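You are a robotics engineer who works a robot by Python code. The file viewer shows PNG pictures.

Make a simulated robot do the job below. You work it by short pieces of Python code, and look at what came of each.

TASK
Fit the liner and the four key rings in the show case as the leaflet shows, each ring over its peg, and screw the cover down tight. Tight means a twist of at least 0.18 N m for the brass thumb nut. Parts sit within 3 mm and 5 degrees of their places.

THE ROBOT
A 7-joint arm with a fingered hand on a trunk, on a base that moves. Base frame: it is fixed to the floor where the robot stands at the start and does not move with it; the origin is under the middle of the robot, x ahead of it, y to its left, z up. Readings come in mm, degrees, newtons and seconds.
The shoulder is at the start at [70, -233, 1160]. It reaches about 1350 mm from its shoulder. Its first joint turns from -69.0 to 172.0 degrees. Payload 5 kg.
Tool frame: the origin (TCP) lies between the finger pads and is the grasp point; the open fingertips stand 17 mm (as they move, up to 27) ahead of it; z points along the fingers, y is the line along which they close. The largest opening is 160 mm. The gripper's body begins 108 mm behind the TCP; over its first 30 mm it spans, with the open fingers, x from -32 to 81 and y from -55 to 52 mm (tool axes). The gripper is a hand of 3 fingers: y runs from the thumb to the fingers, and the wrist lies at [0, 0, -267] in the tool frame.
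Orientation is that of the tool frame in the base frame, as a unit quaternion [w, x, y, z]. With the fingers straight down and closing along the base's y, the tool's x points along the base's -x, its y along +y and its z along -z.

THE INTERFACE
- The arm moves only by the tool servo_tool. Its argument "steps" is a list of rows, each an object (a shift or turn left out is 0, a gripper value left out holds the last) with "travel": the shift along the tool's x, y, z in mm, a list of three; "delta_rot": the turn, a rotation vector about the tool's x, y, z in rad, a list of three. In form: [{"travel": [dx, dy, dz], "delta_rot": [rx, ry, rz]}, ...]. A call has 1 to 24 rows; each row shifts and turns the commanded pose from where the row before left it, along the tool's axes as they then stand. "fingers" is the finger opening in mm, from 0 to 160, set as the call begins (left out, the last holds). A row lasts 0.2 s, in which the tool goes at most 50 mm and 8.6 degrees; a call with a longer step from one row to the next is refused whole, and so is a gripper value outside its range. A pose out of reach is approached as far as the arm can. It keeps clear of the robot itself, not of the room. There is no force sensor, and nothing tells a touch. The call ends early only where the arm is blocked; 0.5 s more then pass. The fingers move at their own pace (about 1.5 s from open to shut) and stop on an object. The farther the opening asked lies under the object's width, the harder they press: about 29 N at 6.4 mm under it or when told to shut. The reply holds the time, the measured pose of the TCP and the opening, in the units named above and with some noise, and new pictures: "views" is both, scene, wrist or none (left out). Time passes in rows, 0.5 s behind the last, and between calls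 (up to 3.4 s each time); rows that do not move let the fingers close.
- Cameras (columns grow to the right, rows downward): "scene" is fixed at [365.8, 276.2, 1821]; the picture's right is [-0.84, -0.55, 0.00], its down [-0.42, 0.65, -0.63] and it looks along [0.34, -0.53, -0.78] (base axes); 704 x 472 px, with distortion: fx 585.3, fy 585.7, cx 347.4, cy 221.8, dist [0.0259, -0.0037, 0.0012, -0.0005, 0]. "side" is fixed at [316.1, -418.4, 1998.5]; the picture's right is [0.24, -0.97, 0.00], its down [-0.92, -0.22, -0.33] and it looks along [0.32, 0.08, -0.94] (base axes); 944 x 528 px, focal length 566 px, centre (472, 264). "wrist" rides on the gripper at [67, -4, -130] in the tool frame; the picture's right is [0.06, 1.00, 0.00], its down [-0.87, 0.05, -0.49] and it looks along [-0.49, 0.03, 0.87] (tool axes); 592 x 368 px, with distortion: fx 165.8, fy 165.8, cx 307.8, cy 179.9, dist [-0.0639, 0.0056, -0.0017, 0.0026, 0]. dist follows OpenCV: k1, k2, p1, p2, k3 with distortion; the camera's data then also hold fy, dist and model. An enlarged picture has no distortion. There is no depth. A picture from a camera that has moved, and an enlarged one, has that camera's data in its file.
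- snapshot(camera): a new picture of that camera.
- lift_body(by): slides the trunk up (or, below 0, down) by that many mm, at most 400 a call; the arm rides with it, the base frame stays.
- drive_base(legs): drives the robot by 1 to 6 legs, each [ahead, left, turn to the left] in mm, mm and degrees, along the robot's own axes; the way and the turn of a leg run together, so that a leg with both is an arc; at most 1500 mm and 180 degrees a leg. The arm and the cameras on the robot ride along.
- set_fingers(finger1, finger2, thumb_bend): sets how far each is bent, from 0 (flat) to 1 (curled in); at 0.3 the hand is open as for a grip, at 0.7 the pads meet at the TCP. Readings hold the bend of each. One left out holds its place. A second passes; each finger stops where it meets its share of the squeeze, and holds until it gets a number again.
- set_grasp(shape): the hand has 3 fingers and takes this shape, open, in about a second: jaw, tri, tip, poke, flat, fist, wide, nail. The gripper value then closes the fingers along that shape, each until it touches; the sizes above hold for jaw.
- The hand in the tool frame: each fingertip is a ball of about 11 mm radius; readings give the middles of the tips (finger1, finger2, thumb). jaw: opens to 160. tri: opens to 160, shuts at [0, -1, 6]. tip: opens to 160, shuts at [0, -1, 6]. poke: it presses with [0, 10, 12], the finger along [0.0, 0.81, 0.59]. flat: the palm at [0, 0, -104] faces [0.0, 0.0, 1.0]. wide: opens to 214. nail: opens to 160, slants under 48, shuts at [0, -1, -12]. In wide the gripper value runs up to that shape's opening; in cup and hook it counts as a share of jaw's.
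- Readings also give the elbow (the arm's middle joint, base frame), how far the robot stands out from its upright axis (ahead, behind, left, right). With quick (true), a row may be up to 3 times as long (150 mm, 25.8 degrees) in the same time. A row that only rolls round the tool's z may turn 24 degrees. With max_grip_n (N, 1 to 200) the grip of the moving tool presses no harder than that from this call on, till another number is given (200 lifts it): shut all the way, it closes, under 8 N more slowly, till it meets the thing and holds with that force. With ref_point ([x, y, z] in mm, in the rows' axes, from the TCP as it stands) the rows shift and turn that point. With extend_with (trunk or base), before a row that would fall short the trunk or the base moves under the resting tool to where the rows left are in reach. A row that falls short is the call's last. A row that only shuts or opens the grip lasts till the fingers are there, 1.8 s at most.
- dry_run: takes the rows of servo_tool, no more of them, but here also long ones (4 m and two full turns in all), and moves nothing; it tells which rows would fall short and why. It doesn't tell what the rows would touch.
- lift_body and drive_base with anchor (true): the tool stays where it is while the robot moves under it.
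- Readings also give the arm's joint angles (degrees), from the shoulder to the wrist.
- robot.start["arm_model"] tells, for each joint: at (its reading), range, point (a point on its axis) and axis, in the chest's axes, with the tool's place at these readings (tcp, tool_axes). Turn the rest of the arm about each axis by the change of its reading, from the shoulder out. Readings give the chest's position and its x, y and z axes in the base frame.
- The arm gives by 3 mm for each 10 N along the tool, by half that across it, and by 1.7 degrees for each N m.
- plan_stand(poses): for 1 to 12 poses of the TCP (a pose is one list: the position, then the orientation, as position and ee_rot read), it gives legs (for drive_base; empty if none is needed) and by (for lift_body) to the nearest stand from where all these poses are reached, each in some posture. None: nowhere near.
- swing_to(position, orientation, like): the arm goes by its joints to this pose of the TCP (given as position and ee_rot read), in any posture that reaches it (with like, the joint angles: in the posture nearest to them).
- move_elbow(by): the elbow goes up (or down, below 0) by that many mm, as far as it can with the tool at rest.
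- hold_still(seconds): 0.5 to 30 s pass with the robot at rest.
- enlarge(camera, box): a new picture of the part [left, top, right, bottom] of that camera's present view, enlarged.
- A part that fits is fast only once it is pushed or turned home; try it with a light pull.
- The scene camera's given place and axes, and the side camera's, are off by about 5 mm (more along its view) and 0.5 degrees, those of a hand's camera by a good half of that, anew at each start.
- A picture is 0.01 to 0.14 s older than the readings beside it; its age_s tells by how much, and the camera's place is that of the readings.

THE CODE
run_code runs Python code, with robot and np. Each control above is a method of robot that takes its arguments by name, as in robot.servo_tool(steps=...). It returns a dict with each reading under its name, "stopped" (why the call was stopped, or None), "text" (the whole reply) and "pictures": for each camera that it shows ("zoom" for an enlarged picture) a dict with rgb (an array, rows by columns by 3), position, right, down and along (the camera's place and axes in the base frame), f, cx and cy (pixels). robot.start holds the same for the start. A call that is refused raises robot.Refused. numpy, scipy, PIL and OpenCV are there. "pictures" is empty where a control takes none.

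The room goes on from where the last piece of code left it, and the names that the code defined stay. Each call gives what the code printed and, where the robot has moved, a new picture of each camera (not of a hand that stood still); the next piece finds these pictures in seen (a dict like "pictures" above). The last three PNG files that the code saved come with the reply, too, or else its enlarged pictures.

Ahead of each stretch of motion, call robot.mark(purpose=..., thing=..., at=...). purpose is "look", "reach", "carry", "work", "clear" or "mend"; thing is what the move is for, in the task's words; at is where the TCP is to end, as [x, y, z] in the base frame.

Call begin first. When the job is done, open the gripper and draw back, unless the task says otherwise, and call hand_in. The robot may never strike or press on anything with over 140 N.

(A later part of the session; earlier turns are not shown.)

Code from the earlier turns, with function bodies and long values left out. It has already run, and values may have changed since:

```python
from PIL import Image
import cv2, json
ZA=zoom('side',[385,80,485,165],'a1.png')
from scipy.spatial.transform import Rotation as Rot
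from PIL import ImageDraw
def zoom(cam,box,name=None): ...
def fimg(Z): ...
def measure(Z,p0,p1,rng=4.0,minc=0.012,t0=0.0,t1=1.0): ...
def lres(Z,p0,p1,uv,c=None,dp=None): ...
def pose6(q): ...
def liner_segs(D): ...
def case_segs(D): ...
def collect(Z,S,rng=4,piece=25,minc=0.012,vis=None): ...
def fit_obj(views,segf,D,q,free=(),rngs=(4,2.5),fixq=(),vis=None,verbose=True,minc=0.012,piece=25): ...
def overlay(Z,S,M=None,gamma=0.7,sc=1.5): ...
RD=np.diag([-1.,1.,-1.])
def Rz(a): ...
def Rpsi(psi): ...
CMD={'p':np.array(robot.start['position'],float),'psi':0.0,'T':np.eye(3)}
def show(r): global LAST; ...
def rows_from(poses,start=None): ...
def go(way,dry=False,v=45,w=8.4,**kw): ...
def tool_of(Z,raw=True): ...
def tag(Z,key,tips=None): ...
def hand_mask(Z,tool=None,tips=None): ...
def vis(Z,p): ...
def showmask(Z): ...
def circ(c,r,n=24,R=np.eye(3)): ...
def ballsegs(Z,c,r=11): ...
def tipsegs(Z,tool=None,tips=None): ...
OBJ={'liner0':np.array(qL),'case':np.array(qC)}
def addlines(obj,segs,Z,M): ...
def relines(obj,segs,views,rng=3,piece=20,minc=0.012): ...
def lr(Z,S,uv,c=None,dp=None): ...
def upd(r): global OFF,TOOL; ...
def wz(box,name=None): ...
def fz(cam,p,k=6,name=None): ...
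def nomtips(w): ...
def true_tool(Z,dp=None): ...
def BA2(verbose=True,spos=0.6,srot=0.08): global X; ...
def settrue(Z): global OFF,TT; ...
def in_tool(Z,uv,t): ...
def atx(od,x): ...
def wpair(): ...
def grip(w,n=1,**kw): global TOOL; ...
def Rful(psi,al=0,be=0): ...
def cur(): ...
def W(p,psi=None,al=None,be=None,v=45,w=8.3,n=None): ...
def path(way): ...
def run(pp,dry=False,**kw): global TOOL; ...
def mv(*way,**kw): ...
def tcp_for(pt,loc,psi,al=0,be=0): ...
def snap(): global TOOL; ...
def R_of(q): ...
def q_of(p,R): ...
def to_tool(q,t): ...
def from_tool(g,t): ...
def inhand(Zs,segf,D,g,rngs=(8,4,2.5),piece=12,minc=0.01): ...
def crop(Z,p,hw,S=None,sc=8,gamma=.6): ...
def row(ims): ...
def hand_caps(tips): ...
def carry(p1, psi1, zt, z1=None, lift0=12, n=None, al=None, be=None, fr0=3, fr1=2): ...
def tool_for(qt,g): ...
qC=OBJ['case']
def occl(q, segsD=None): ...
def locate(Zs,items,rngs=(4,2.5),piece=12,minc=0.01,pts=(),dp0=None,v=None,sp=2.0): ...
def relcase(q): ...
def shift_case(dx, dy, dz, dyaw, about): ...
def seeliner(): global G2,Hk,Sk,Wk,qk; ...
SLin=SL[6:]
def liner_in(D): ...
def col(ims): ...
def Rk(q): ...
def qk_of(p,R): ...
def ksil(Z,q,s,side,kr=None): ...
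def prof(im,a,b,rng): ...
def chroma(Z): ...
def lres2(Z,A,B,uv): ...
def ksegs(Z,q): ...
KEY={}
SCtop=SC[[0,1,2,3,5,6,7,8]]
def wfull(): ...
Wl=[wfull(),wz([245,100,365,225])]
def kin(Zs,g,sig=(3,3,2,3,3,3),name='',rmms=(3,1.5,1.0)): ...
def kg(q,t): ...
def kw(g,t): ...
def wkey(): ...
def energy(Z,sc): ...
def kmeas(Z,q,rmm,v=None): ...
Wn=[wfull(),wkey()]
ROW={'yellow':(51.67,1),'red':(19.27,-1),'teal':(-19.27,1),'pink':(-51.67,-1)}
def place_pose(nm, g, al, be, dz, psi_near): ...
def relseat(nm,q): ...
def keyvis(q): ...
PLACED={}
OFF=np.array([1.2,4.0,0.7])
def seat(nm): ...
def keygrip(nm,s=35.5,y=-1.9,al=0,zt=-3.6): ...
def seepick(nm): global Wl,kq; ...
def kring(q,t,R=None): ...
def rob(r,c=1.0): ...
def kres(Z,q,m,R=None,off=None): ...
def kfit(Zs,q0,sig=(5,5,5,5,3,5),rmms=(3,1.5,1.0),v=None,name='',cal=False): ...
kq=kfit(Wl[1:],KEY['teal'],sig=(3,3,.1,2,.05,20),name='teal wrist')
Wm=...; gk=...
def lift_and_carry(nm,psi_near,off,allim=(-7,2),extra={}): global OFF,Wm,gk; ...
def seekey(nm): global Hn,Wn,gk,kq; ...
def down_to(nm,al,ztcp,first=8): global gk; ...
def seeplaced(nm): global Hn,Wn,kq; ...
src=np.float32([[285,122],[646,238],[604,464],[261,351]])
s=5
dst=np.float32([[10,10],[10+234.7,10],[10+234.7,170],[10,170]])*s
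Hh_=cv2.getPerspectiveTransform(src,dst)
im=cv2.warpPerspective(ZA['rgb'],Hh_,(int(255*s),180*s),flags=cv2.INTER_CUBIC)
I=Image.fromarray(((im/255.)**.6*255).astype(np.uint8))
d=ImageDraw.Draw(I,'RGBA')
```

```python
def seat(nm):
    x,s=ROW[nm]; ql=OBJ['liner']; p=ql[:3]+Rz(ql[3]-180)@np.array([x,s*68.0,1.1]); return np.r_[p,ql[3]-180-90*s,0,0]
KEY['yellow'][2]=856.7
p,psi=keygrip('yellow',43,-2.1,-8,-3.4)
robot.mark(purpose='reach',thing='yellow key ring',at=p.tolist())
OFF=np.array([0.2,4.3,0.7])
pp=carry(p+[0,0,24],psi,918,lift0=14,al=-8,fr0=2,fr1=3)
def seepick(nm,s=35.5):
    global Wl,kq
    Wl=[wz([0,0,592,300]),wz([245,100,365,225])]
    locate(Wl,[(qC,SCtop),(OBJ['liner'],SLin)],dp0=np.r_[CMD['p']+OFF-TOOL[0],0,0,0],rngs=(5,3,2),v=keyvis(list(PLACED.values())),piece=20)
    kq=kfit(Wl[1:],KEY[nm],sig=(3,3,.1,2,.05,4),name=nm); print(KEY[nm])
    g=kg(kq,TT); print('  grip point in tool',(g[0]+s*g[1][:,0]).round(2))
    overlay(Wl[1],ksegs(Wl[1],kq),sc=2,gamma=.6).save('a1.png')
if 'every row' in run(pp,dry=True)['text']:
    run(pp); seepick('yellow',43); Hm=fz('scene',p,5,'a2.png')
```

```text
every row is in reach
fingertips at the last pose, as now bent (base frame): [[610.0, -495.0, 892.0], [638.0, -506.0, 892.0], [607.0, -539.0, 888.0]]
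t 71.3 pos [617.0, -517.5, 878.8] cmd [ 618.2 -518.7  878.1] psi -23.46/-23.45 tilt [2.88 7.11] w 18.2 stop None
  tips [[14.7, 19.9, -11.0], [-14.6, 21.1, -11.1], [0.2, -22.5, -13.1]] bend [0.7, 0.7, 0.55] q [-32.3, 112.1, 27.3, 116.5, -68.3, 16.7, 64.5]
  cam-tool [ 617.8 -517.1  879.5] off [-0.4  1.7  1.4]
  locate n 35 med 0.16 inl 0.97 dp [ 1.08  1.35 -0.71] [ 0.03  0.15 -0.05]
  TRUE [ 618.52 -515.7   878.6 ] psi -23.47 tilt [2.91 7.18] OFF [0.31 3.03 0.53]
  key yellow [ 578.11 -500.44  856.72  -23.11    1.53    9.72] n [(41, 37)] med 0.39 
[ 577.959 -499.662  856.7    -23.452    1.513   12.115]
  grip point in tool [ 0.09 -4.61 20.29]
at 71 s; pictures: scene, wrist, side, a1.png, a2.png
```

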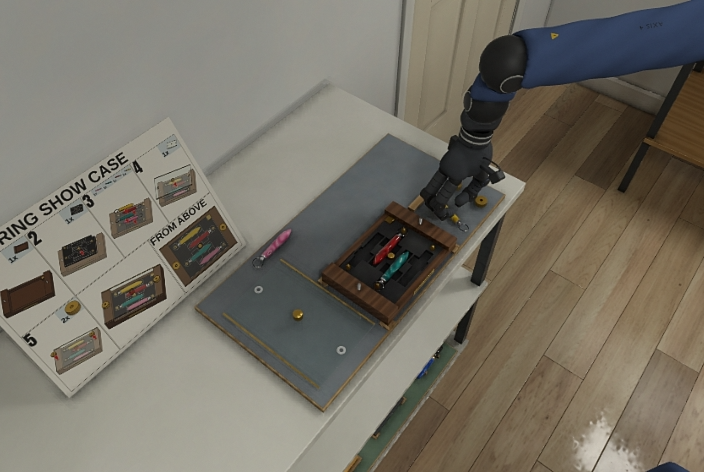

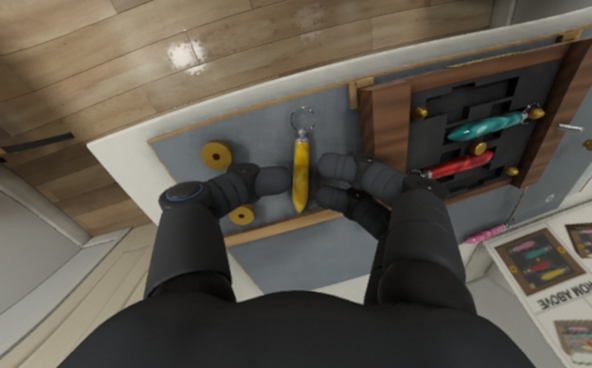

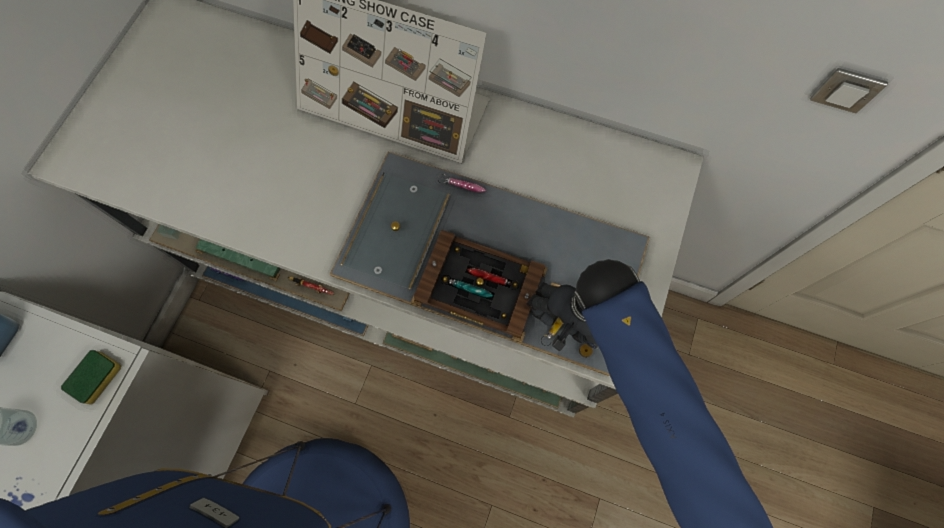

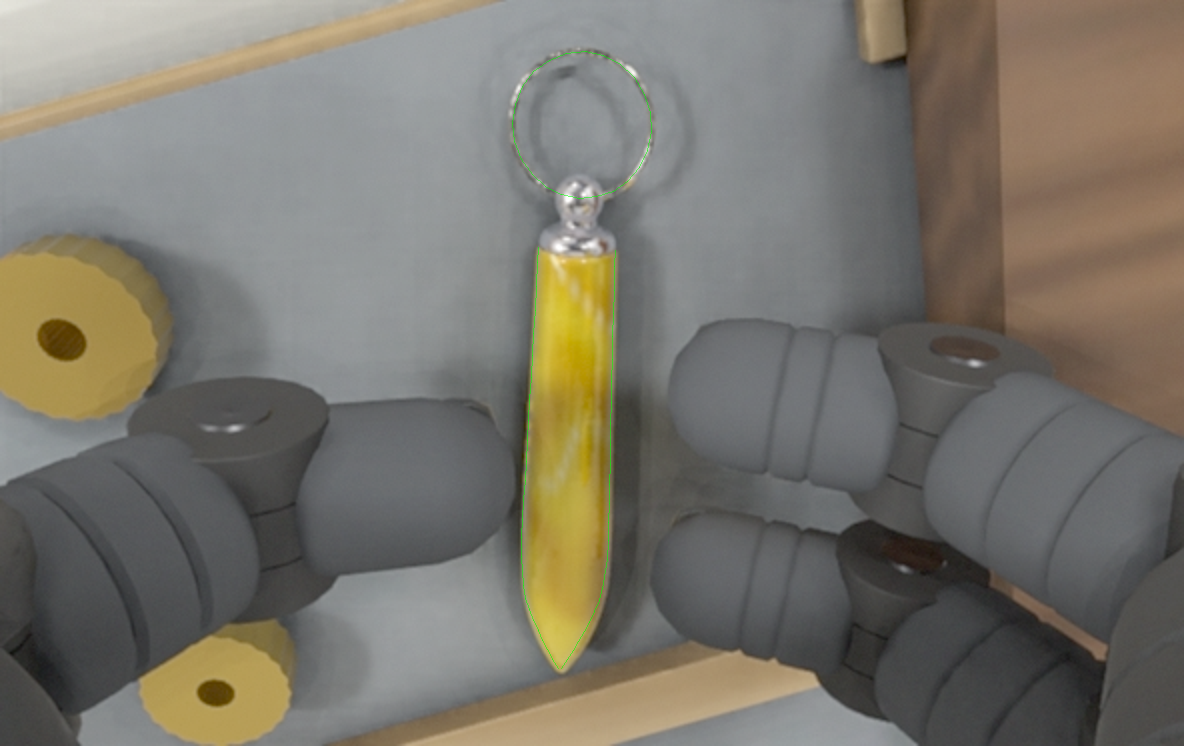

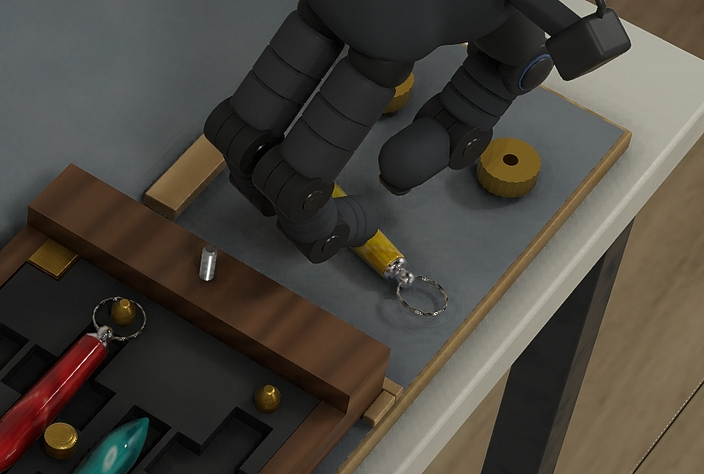

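```python
import inspect
KEY['yellow']=kq.copy()
p,psi=keygrip('yellow',43,-2.1,-8,-3.4); print(p,psi)
mv(W(p+[0,0,9],psi),W(p,n=2))
Wm=wkey(); gk=kin([Wm],kg(KEY['yellow'],(p,Rful(psi,-8))),sig=(3,3,.5,2,.1,5))
print('grip pt',(gk[0]+43*gk[1][:,0]).round(2))
overlay(Wm,ksegs(Wm,kw(gk,TOOL)),sc=2,gamma=.6).save('a1.png')
```

```text
[ 618.645 -514.964  854.795] -23.109028825775823
t 72.3 pos [616.7, -515.1, 853.7] cmd [ 618.3 -518.   854.3] psi -22.88/-23.11 tilt [3.   7.32] w 18.2 stop None
  tips [[14.7, 19.9, -11.0], [-14.6, 21.1, -11.1], [0.2, -22.5, -13.1]] bend [0.7, 0.7, 0.55] q [-34.5, 112.1, 26.6, 116.5, -66.0, 15.1, 64.2]
  cam-tool [ 619.9 -514.5  853.7] off [ 1.6  3.5 -0.6]
  key  [ 580.07 -500.73  855.8   -23.19    1.57    9.95] n [(43, 37)] med 0.63 
  in hand: ring [42.1  -2.57 -2.44] s36 [ 6.12 -2.55 -3.46] yaw,pitch,roll [0.03 1.62 2.14]
grip pt [-0.88 -2.55 -3.66]
at 72 s; pictures: scene, wrist, side, a1.png
```

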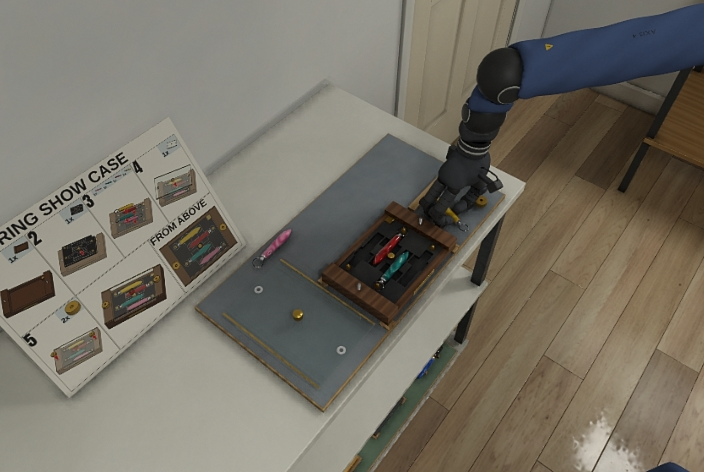

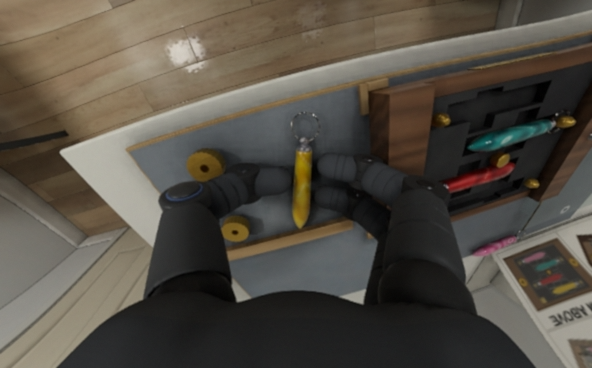

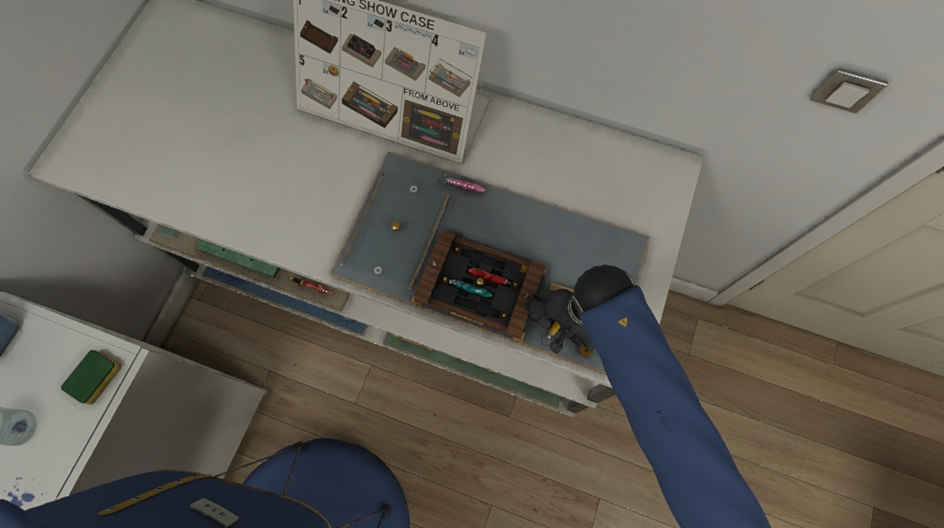

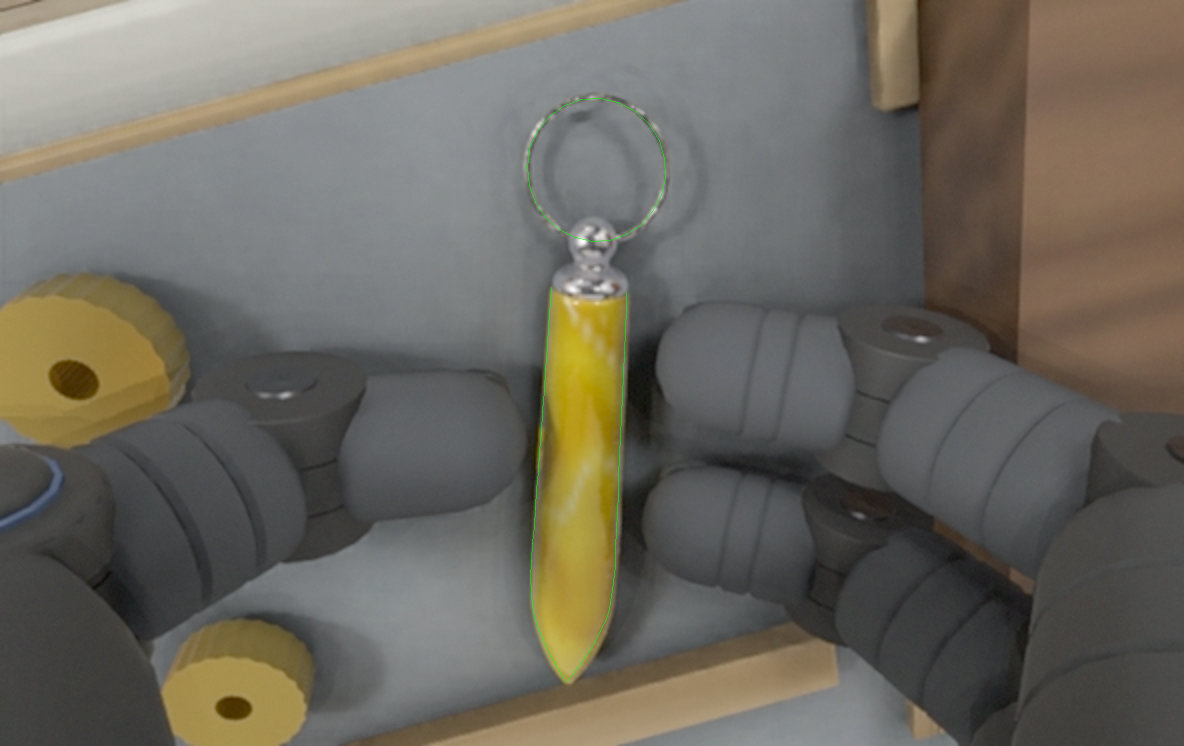

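```python
grip(0,max_grip_n=6)
Wm=wkey(); gk=kin([Wm],gk,sig=(3,3,1,2,.3,15))
overlay(Wm,ksegs(Wm,kw(gk,TOOL)),sc=2,gamma=.6).save('a1.png')
```

```text
t 73.4 pos [616.7, -515.4, 853.7] cmd [ 618.3 -518.   854.3] psi -23.00/-23.11 tilt [3.   7.32] w 9.1 stop None
  tips [[14.9, 13.6, -11.2], [-15.8, 14.6, -11.8], [0.6, -15.2, -14.4]] bend [0.73, 0.73, 0.59] q [-34.5, 112.1, 26.6, 116.5, -66.0, 15.1, 64.2]
  key  [ 580.32 -499.66  857.62  -23.99    2.12   -7.86] n [(27, 38)] med 0.37 
  in hand: ring [42.42 -1.03 -4.16] s36 [ 6.45 -1.45 -5.57] yaw,pitch,roll [ -0.68   2.25 -15.67]
at 73 s; pictures: scene, wrist, side, a1.png
```

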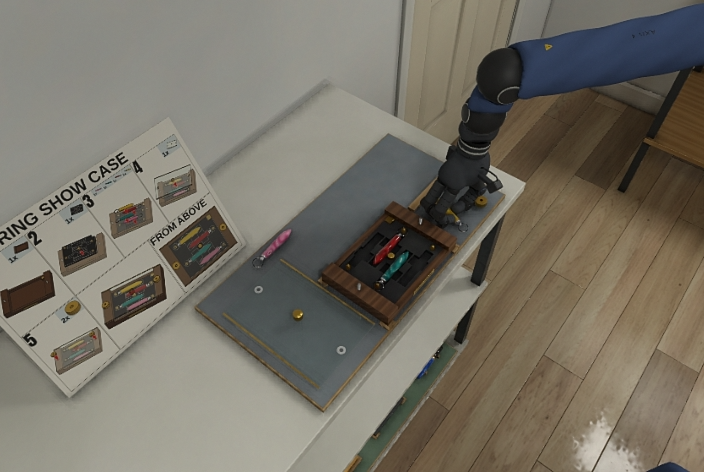

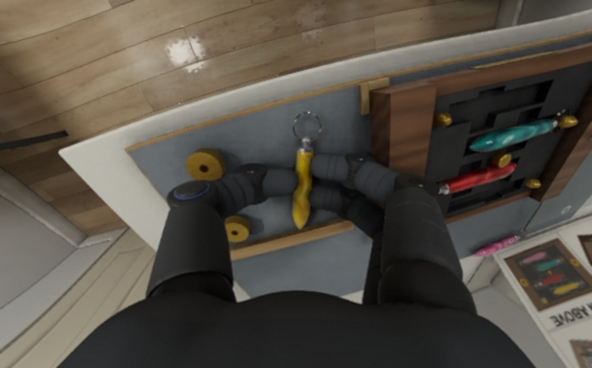

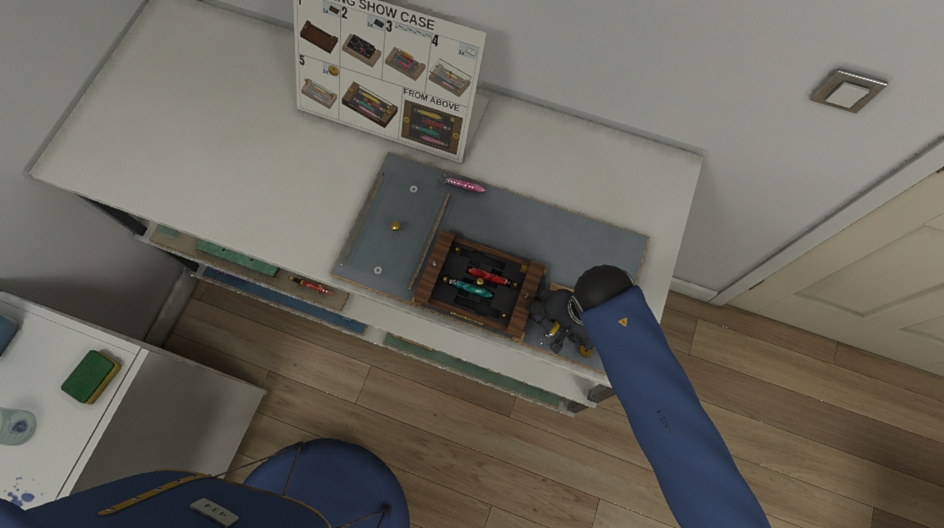

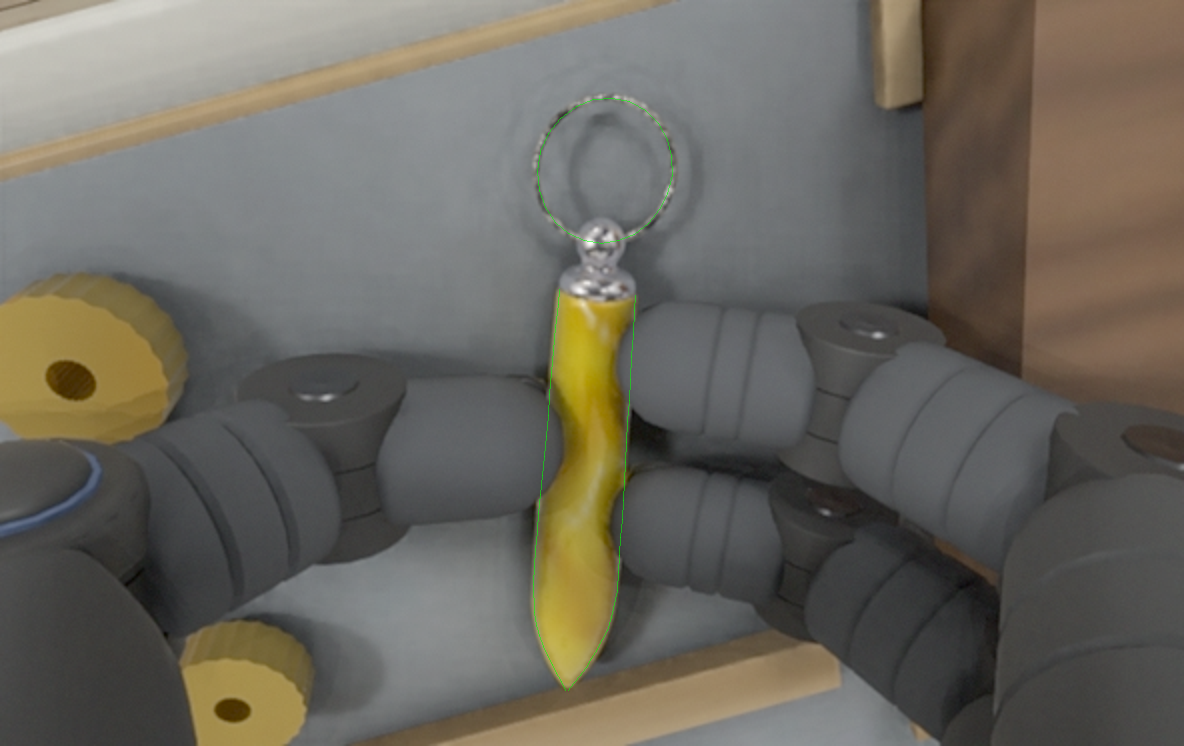

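```python
print(ROW, seat('yellow'))
robot.mark(purpose='carry',thing='yellow key ring',at=[float(v) for v in (seat('yellow')[:3]+43*Rk(seat('yellow'))[:,0])])
lift_and_carry('yellow',-96,[0,4.9,0.8],allim=(-5,8))
```

```text
{'yellow': (51.67, 1), 'red': (19.27, -1), 'teal': (-19.27, 1), 'pink': (-51.67, -1)} [ 721.023 -277.002  871.916  -96.119    0.       0.   ]
t 74.3 pos [616.8, -516.3, 870.9] cmd [ 618.3 -518.   870.3] psi -23.00/-23.11 tilt [3.   7.32] w 7.4 stop None
  tips [[15.1, 12.7, -12.2], [-15.4, 13.8, -11.7], [-0.2, -16.4, -13.0]] bend [0.73, 0.73, 0.59] q [-32.8, 112.3, 26.8, 116.5, -67.2, 16.3, 64.3]
  cam-tool [ 619.7 -515.9  872.1] off [1.4 2.  1.8]
  key  [ 580.05 -501.    874.57  -23.97    2.07   -5.98] n [(27, 38)] med 0.42 
  in hand: ring [42.38 -1.39 -2.72] s36 [ 6.4  -1.81 -4.1 ] yaw,pitch,roll [ -0.66   2.19 -13.85]
every row is in reach
fingertips at the last pose, as now bent (base frame): [[730.0, -309.0, 897.0], [729.0, -339.0, 897.0], [700.0, -321.0, 895.0]]
t 76.8 pos [717.8, -322.8, 884.1] cmd [ 718.8 -324.3  883.2] psi -95.19/-95.27 tilt [ 4.67 -0.54] w 7.3 stop None
  tips [[15.1, 12.7, -12.2], [-15.4, 13.8, -11.7], [-0.2, -16.4, -13.0]] bend [0.73, 0.73, 0.59] q [-49.9, 136.0, 43.5, 115.3, -62.1, 13.4, 159.6]
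  cam-tool [ 718.9 -324.2  884.2] off [0.2 0.1 1. ]
  key  [ 721.03 -281.97  886.91  -95.89    2.45   -6.81] n [(25, 38)] med 0.47 
  in hand: ring [42.22 -1.49 -2.98] s36 [ 6.25 -1.8  -4.47] yaw,pitch,roll [ -0.51   2.37 -11.66]
  locate n 70 med 0.14 inl 1.0 dp [ 1.26  4.47 -0.53] [-0.04  0.06  0.07]
  TRUE [ 720.14 -319.79  883.67] psi -95.11 tilt [ 4.75 -0.61] OFF [1.39 4.48 0.48]
  vs seat: ring [ 0.45  1.21 14.47] s36 [ 0.42  1.4  16.04] s77 [ 0.38  1.62 17.83] yaw 0.30 pitch 2.50 roll -6.9
  key both [ 722.23 -277.62  886.12  -95.92    2.75   -6.35] n [(25, 38), (11, 37)] med 0.42 
  vs seat: ring [ 0.49  1.26 14.2 ] s36 [ 0.45  1.39 15.93] s77 [ 0.4   1.54 17.9 ] yaw 0.20 pitch 2.75 roll -6.3
at 77 s; pictures: scene, wrist, side, a3.png, a1.png, a2.png
```

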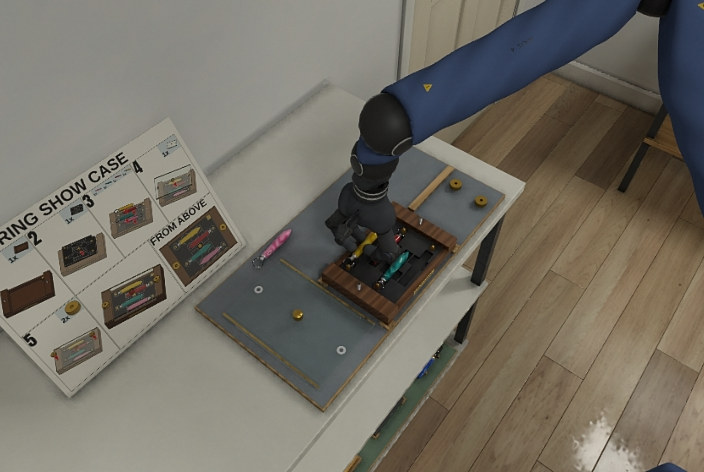

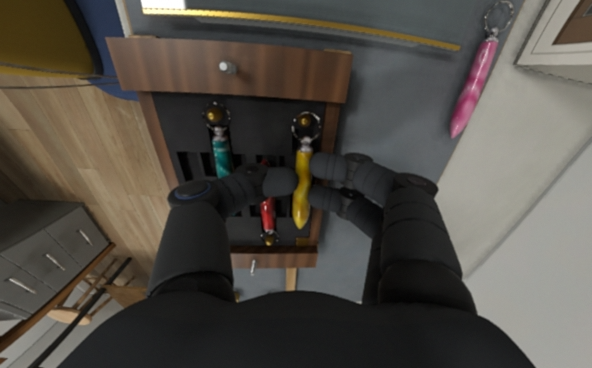

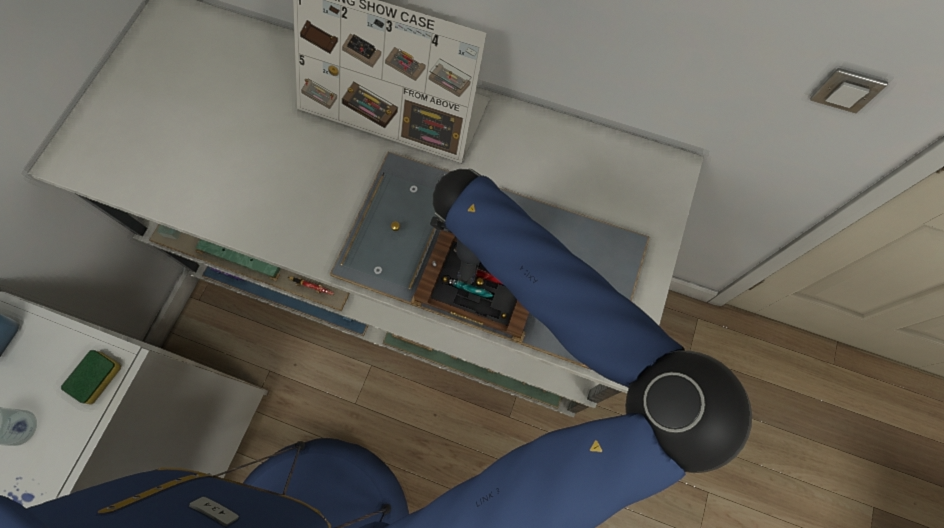

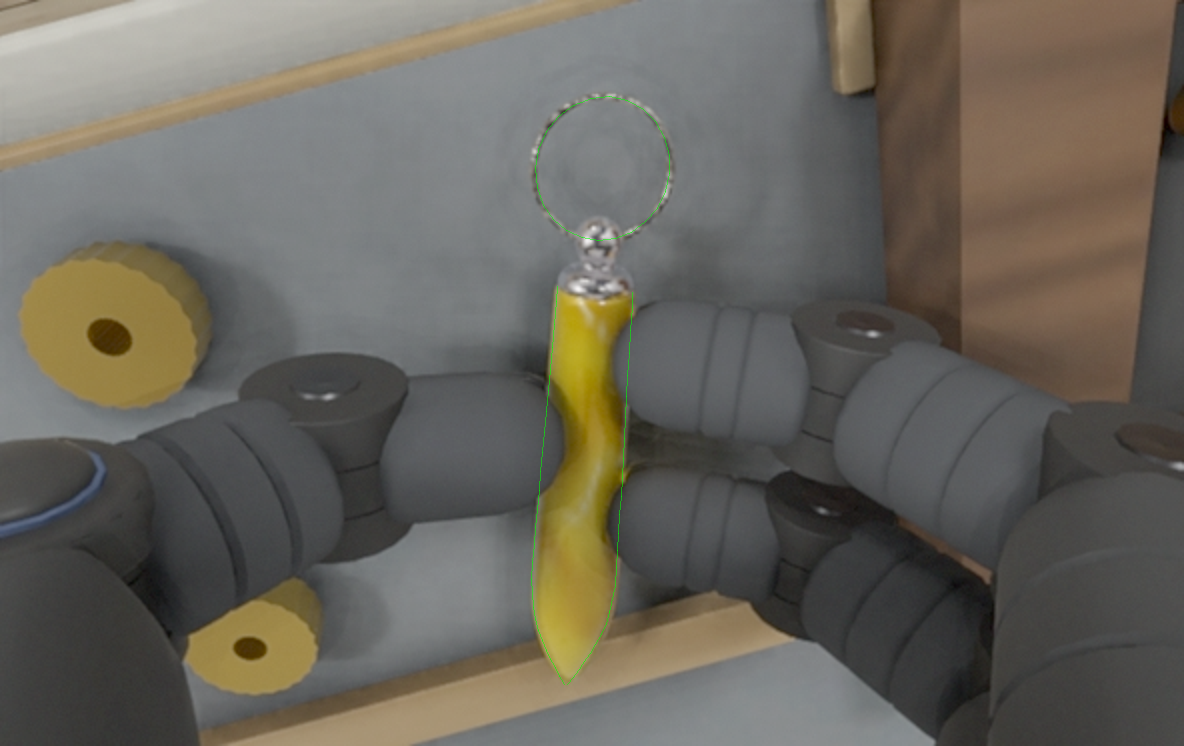

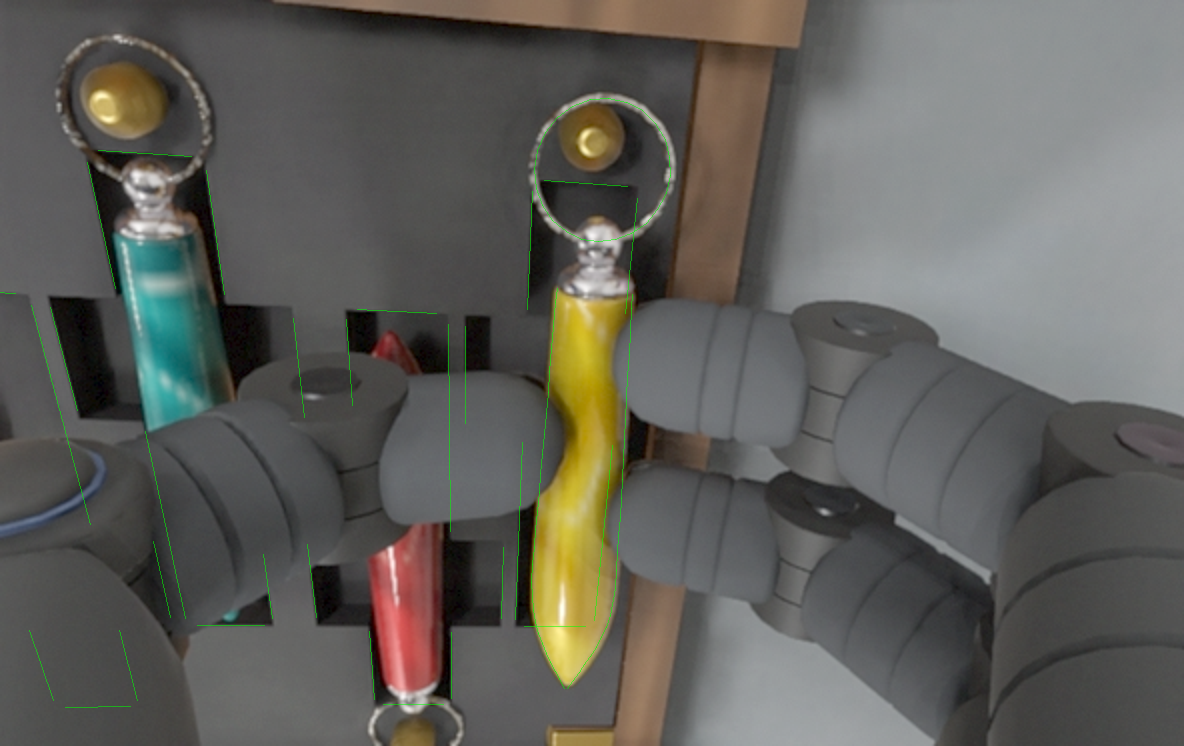

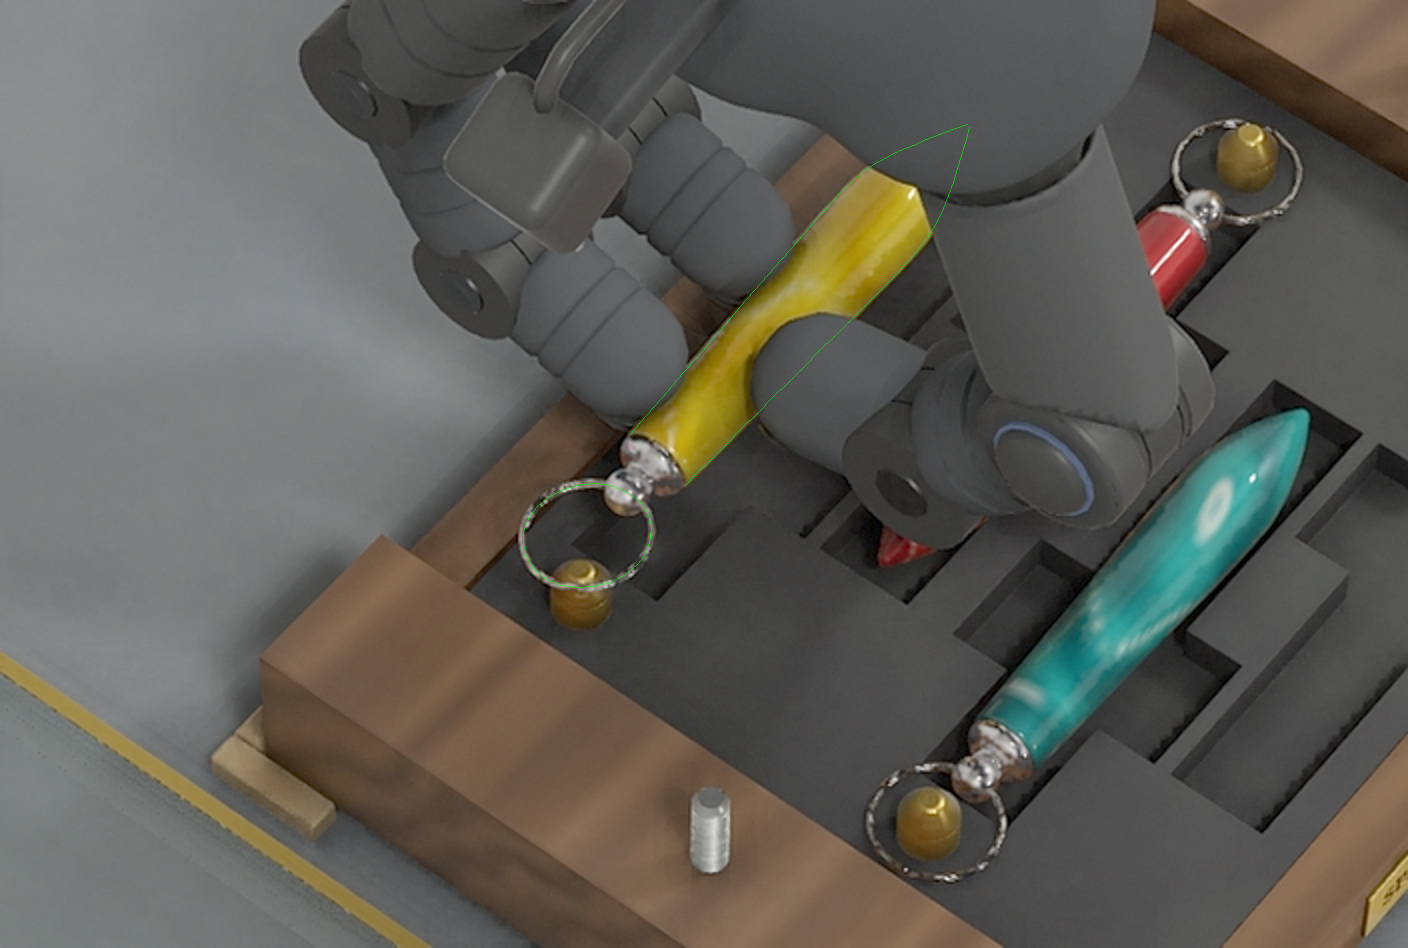

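```python
ok=down_to('yellow',-4,2.4); print(ok)
```

```text
t 77.7 pos [716.2, -323.0, 874.6] cmd [ 717.4 -323.4  872.7] psi -95.60/-95.47 tilt [ 3.72 -0.34] w 7.3 stop None
  tips [[15.1, 12.7, -12.2], [-15.4, 13.8, -11.7], [-0.2, -16.4, -13.0]] bend [0.73, 0.73, 0.59] q [-50.8, 136.3, 43.3, 114.8, -61.8, 13.8, 159.7]
  cam-tool [ 718.4 -322.1  874.1] off [1.  1.3 1.4]
  key  [ 720.78 -279.8   877.04  -96.01    2.78   -6.77] n [(25, 38)] med 0.42 
  in hand: ring [42.17 -1.48 -2.86] s36 [ 6.21 -1.78 -4.58] yaw,pitch,roll [ -0.48   2.75 -10.62]
  locate n 67 med 0.15 inl 1.0 dp [ 0.58  3.54 -0.95] [-0.02  0.02 -0.11]
  TRUE [ 718.88 -318.57  873.32] psi -95.46 tilt [ 3.79 -0.46] OFF [1.45 4.82 0.59]
  vs seat: ring [-0.59  0.15  4.08] s36 [-0.63  0.15  5.85] s77 [-0.68  0.15  7.85] yaw 0.00 pitch 2.81 roll -6.8
  key both [ 721.21 -276.32  876.33  -96.14    2.65   -7.04] n [(25, 38), (12, 38)] med 0.49 
  vs seat: ring [-0.7   0.11  4.42] s36 [-0.74  0.1   6.08] s77 [-0.78  0.08  7.97] yaw -0.02 pitch 2.65 roll -7.0
True
at 78 s; pictures: scene, wrist, side, a1.png, a2.png
```

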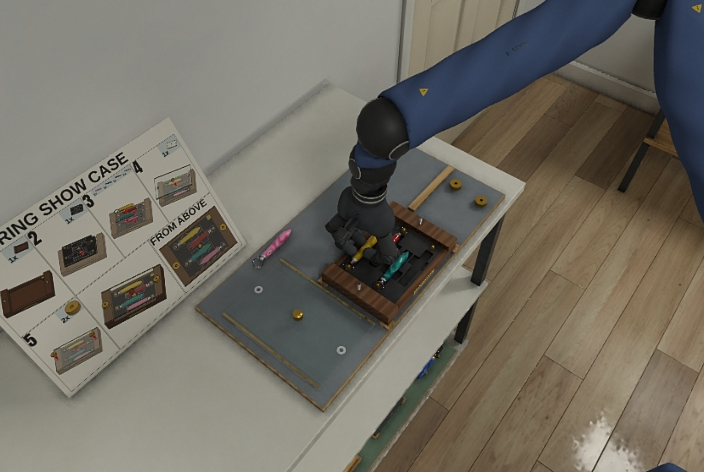

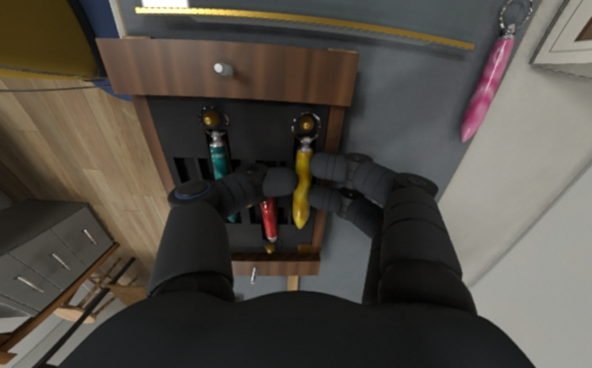

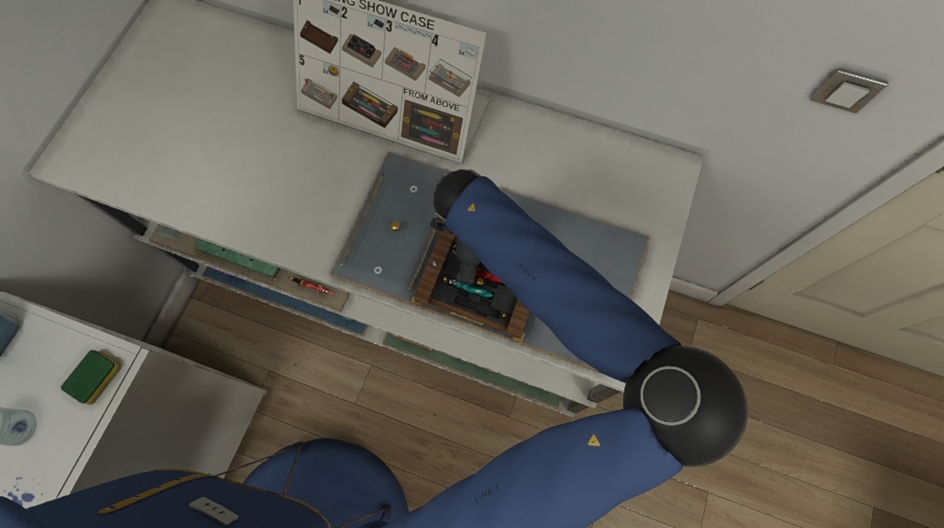

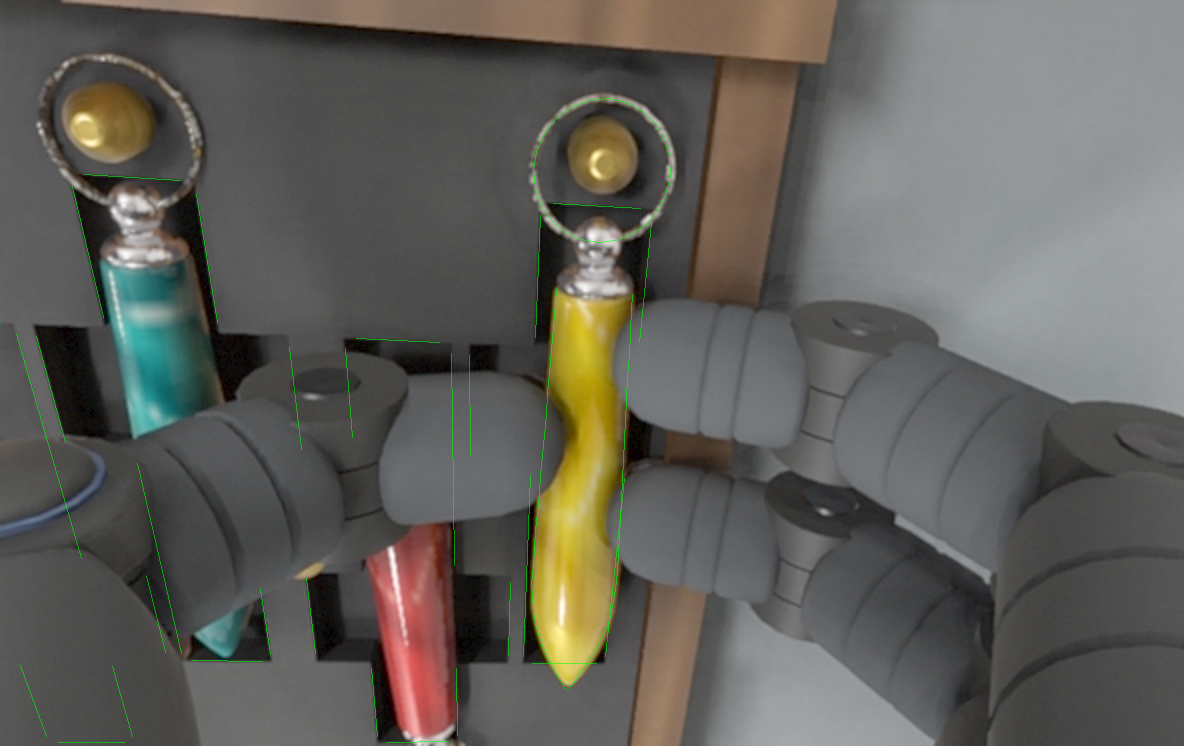

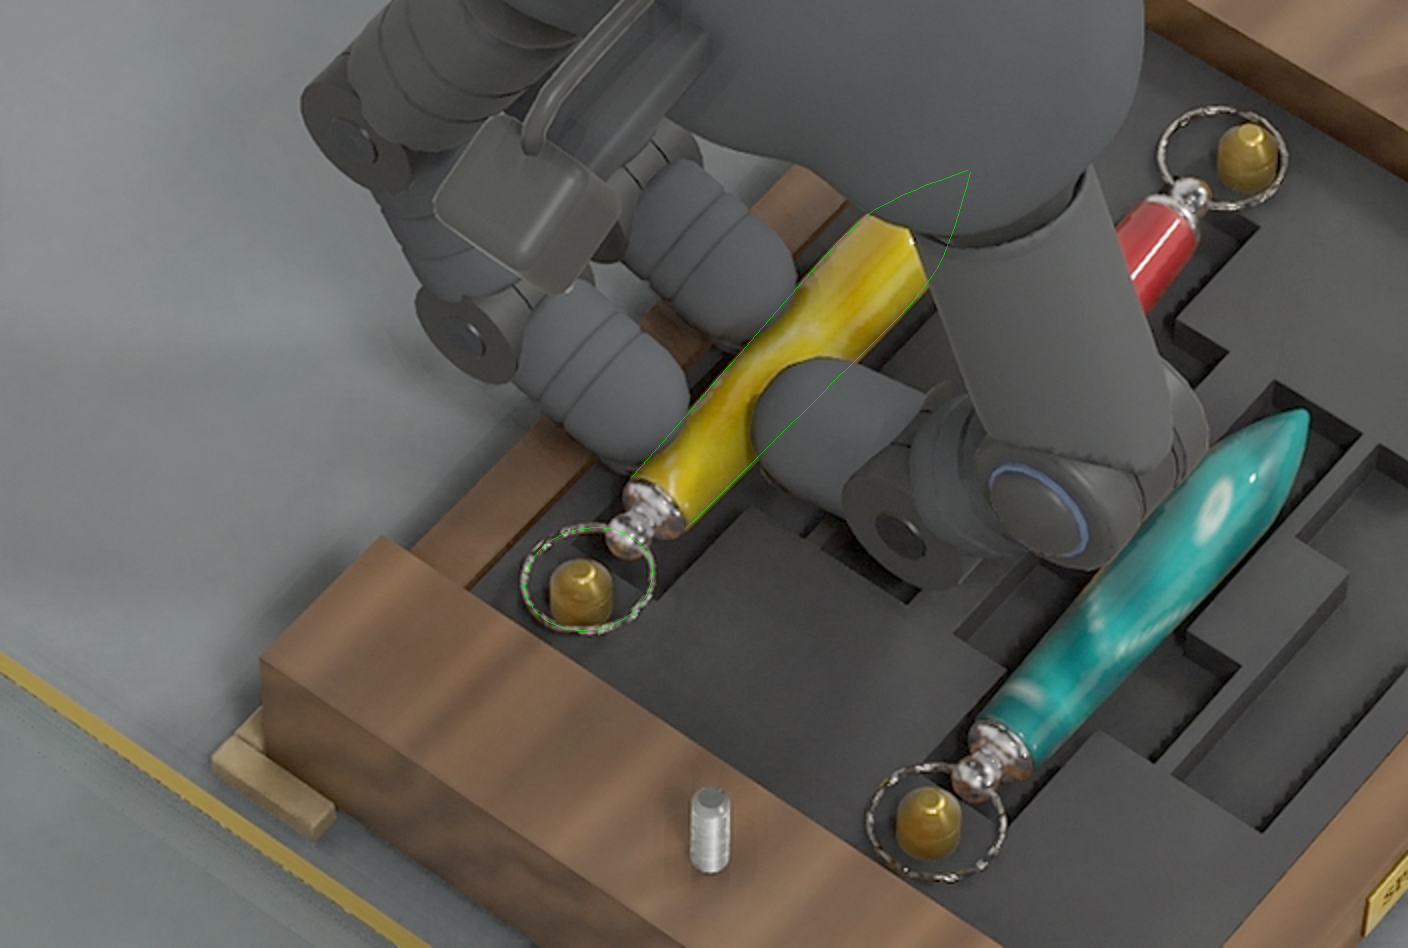

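```python
p=CMD['p']+OFF
mv(W(p+[0,-0.4,1.0],al=-1.5,n=1))
robot.mark(purpose='clear',thing='yellow key ring',at=[float(v) for v in CMD['p']+OFF])
grip(17); seeplaced('yellow')
```

```text
t 78.8 pos [715.6, -323.0, 875.9] cmd [ 717.4 -323.8  873.7] psi -95.51/-95.47 tilt [1.39 0.18] w 7.3 stop None
  tips [[15.1, 12.7, -12.2], [-15.4, 13.8, -11.7], [-0.2, -16.4, -13.0]] bend [0.73, 0.73, 0.59] q [-51.1, 136.9, 43.3, 113.2, -62.4, 16.8, 158.7]
  cam-tool [ 716.7 -322.6  875.3] off [-0.7  1.2  1.5]
t 79.8 pos [715.7, -322.9, 876.0] cmd [ 717.4 -323.8  873.7] psi -95.51/-95.47 tilt [1.46 0.09] w 14.8 stop None
  tips [[15.2, 19.5, -12.1], [-15.2, 19.2, -11.9], [-0.1, -19.9, -12.9]] bend [0.71, 0.71, 0.56] q [-51.1, 136.9, 43.3, 113.2, -62.4, 16.8, 158.7]
  locate n 69 med 0.12 inl 0.99 dp [ 1.8   3.81 -1.05] [-0.07  0.05  0.02]
  TRUE [ 718.6  -318.81  874.55] psi -95.47 tilt [ 1.42 -0.02] OFF [1.18 4.99 0.82]
  key both [ 721.68 -277.33  872.1   -96.49    0.52   -0.11] n [(40, 38), (23, 38)] med 0.49 
  vs seat: ring [0.26 0.68 0.18] s36 [0.25 0.45 0.51] s77 [0.25 0.19 0.88] yaw -0.37 pitch 0.52 roll -0.1
at 80 s; pictures: scene, wrist, side, a1.png, a2.png
```

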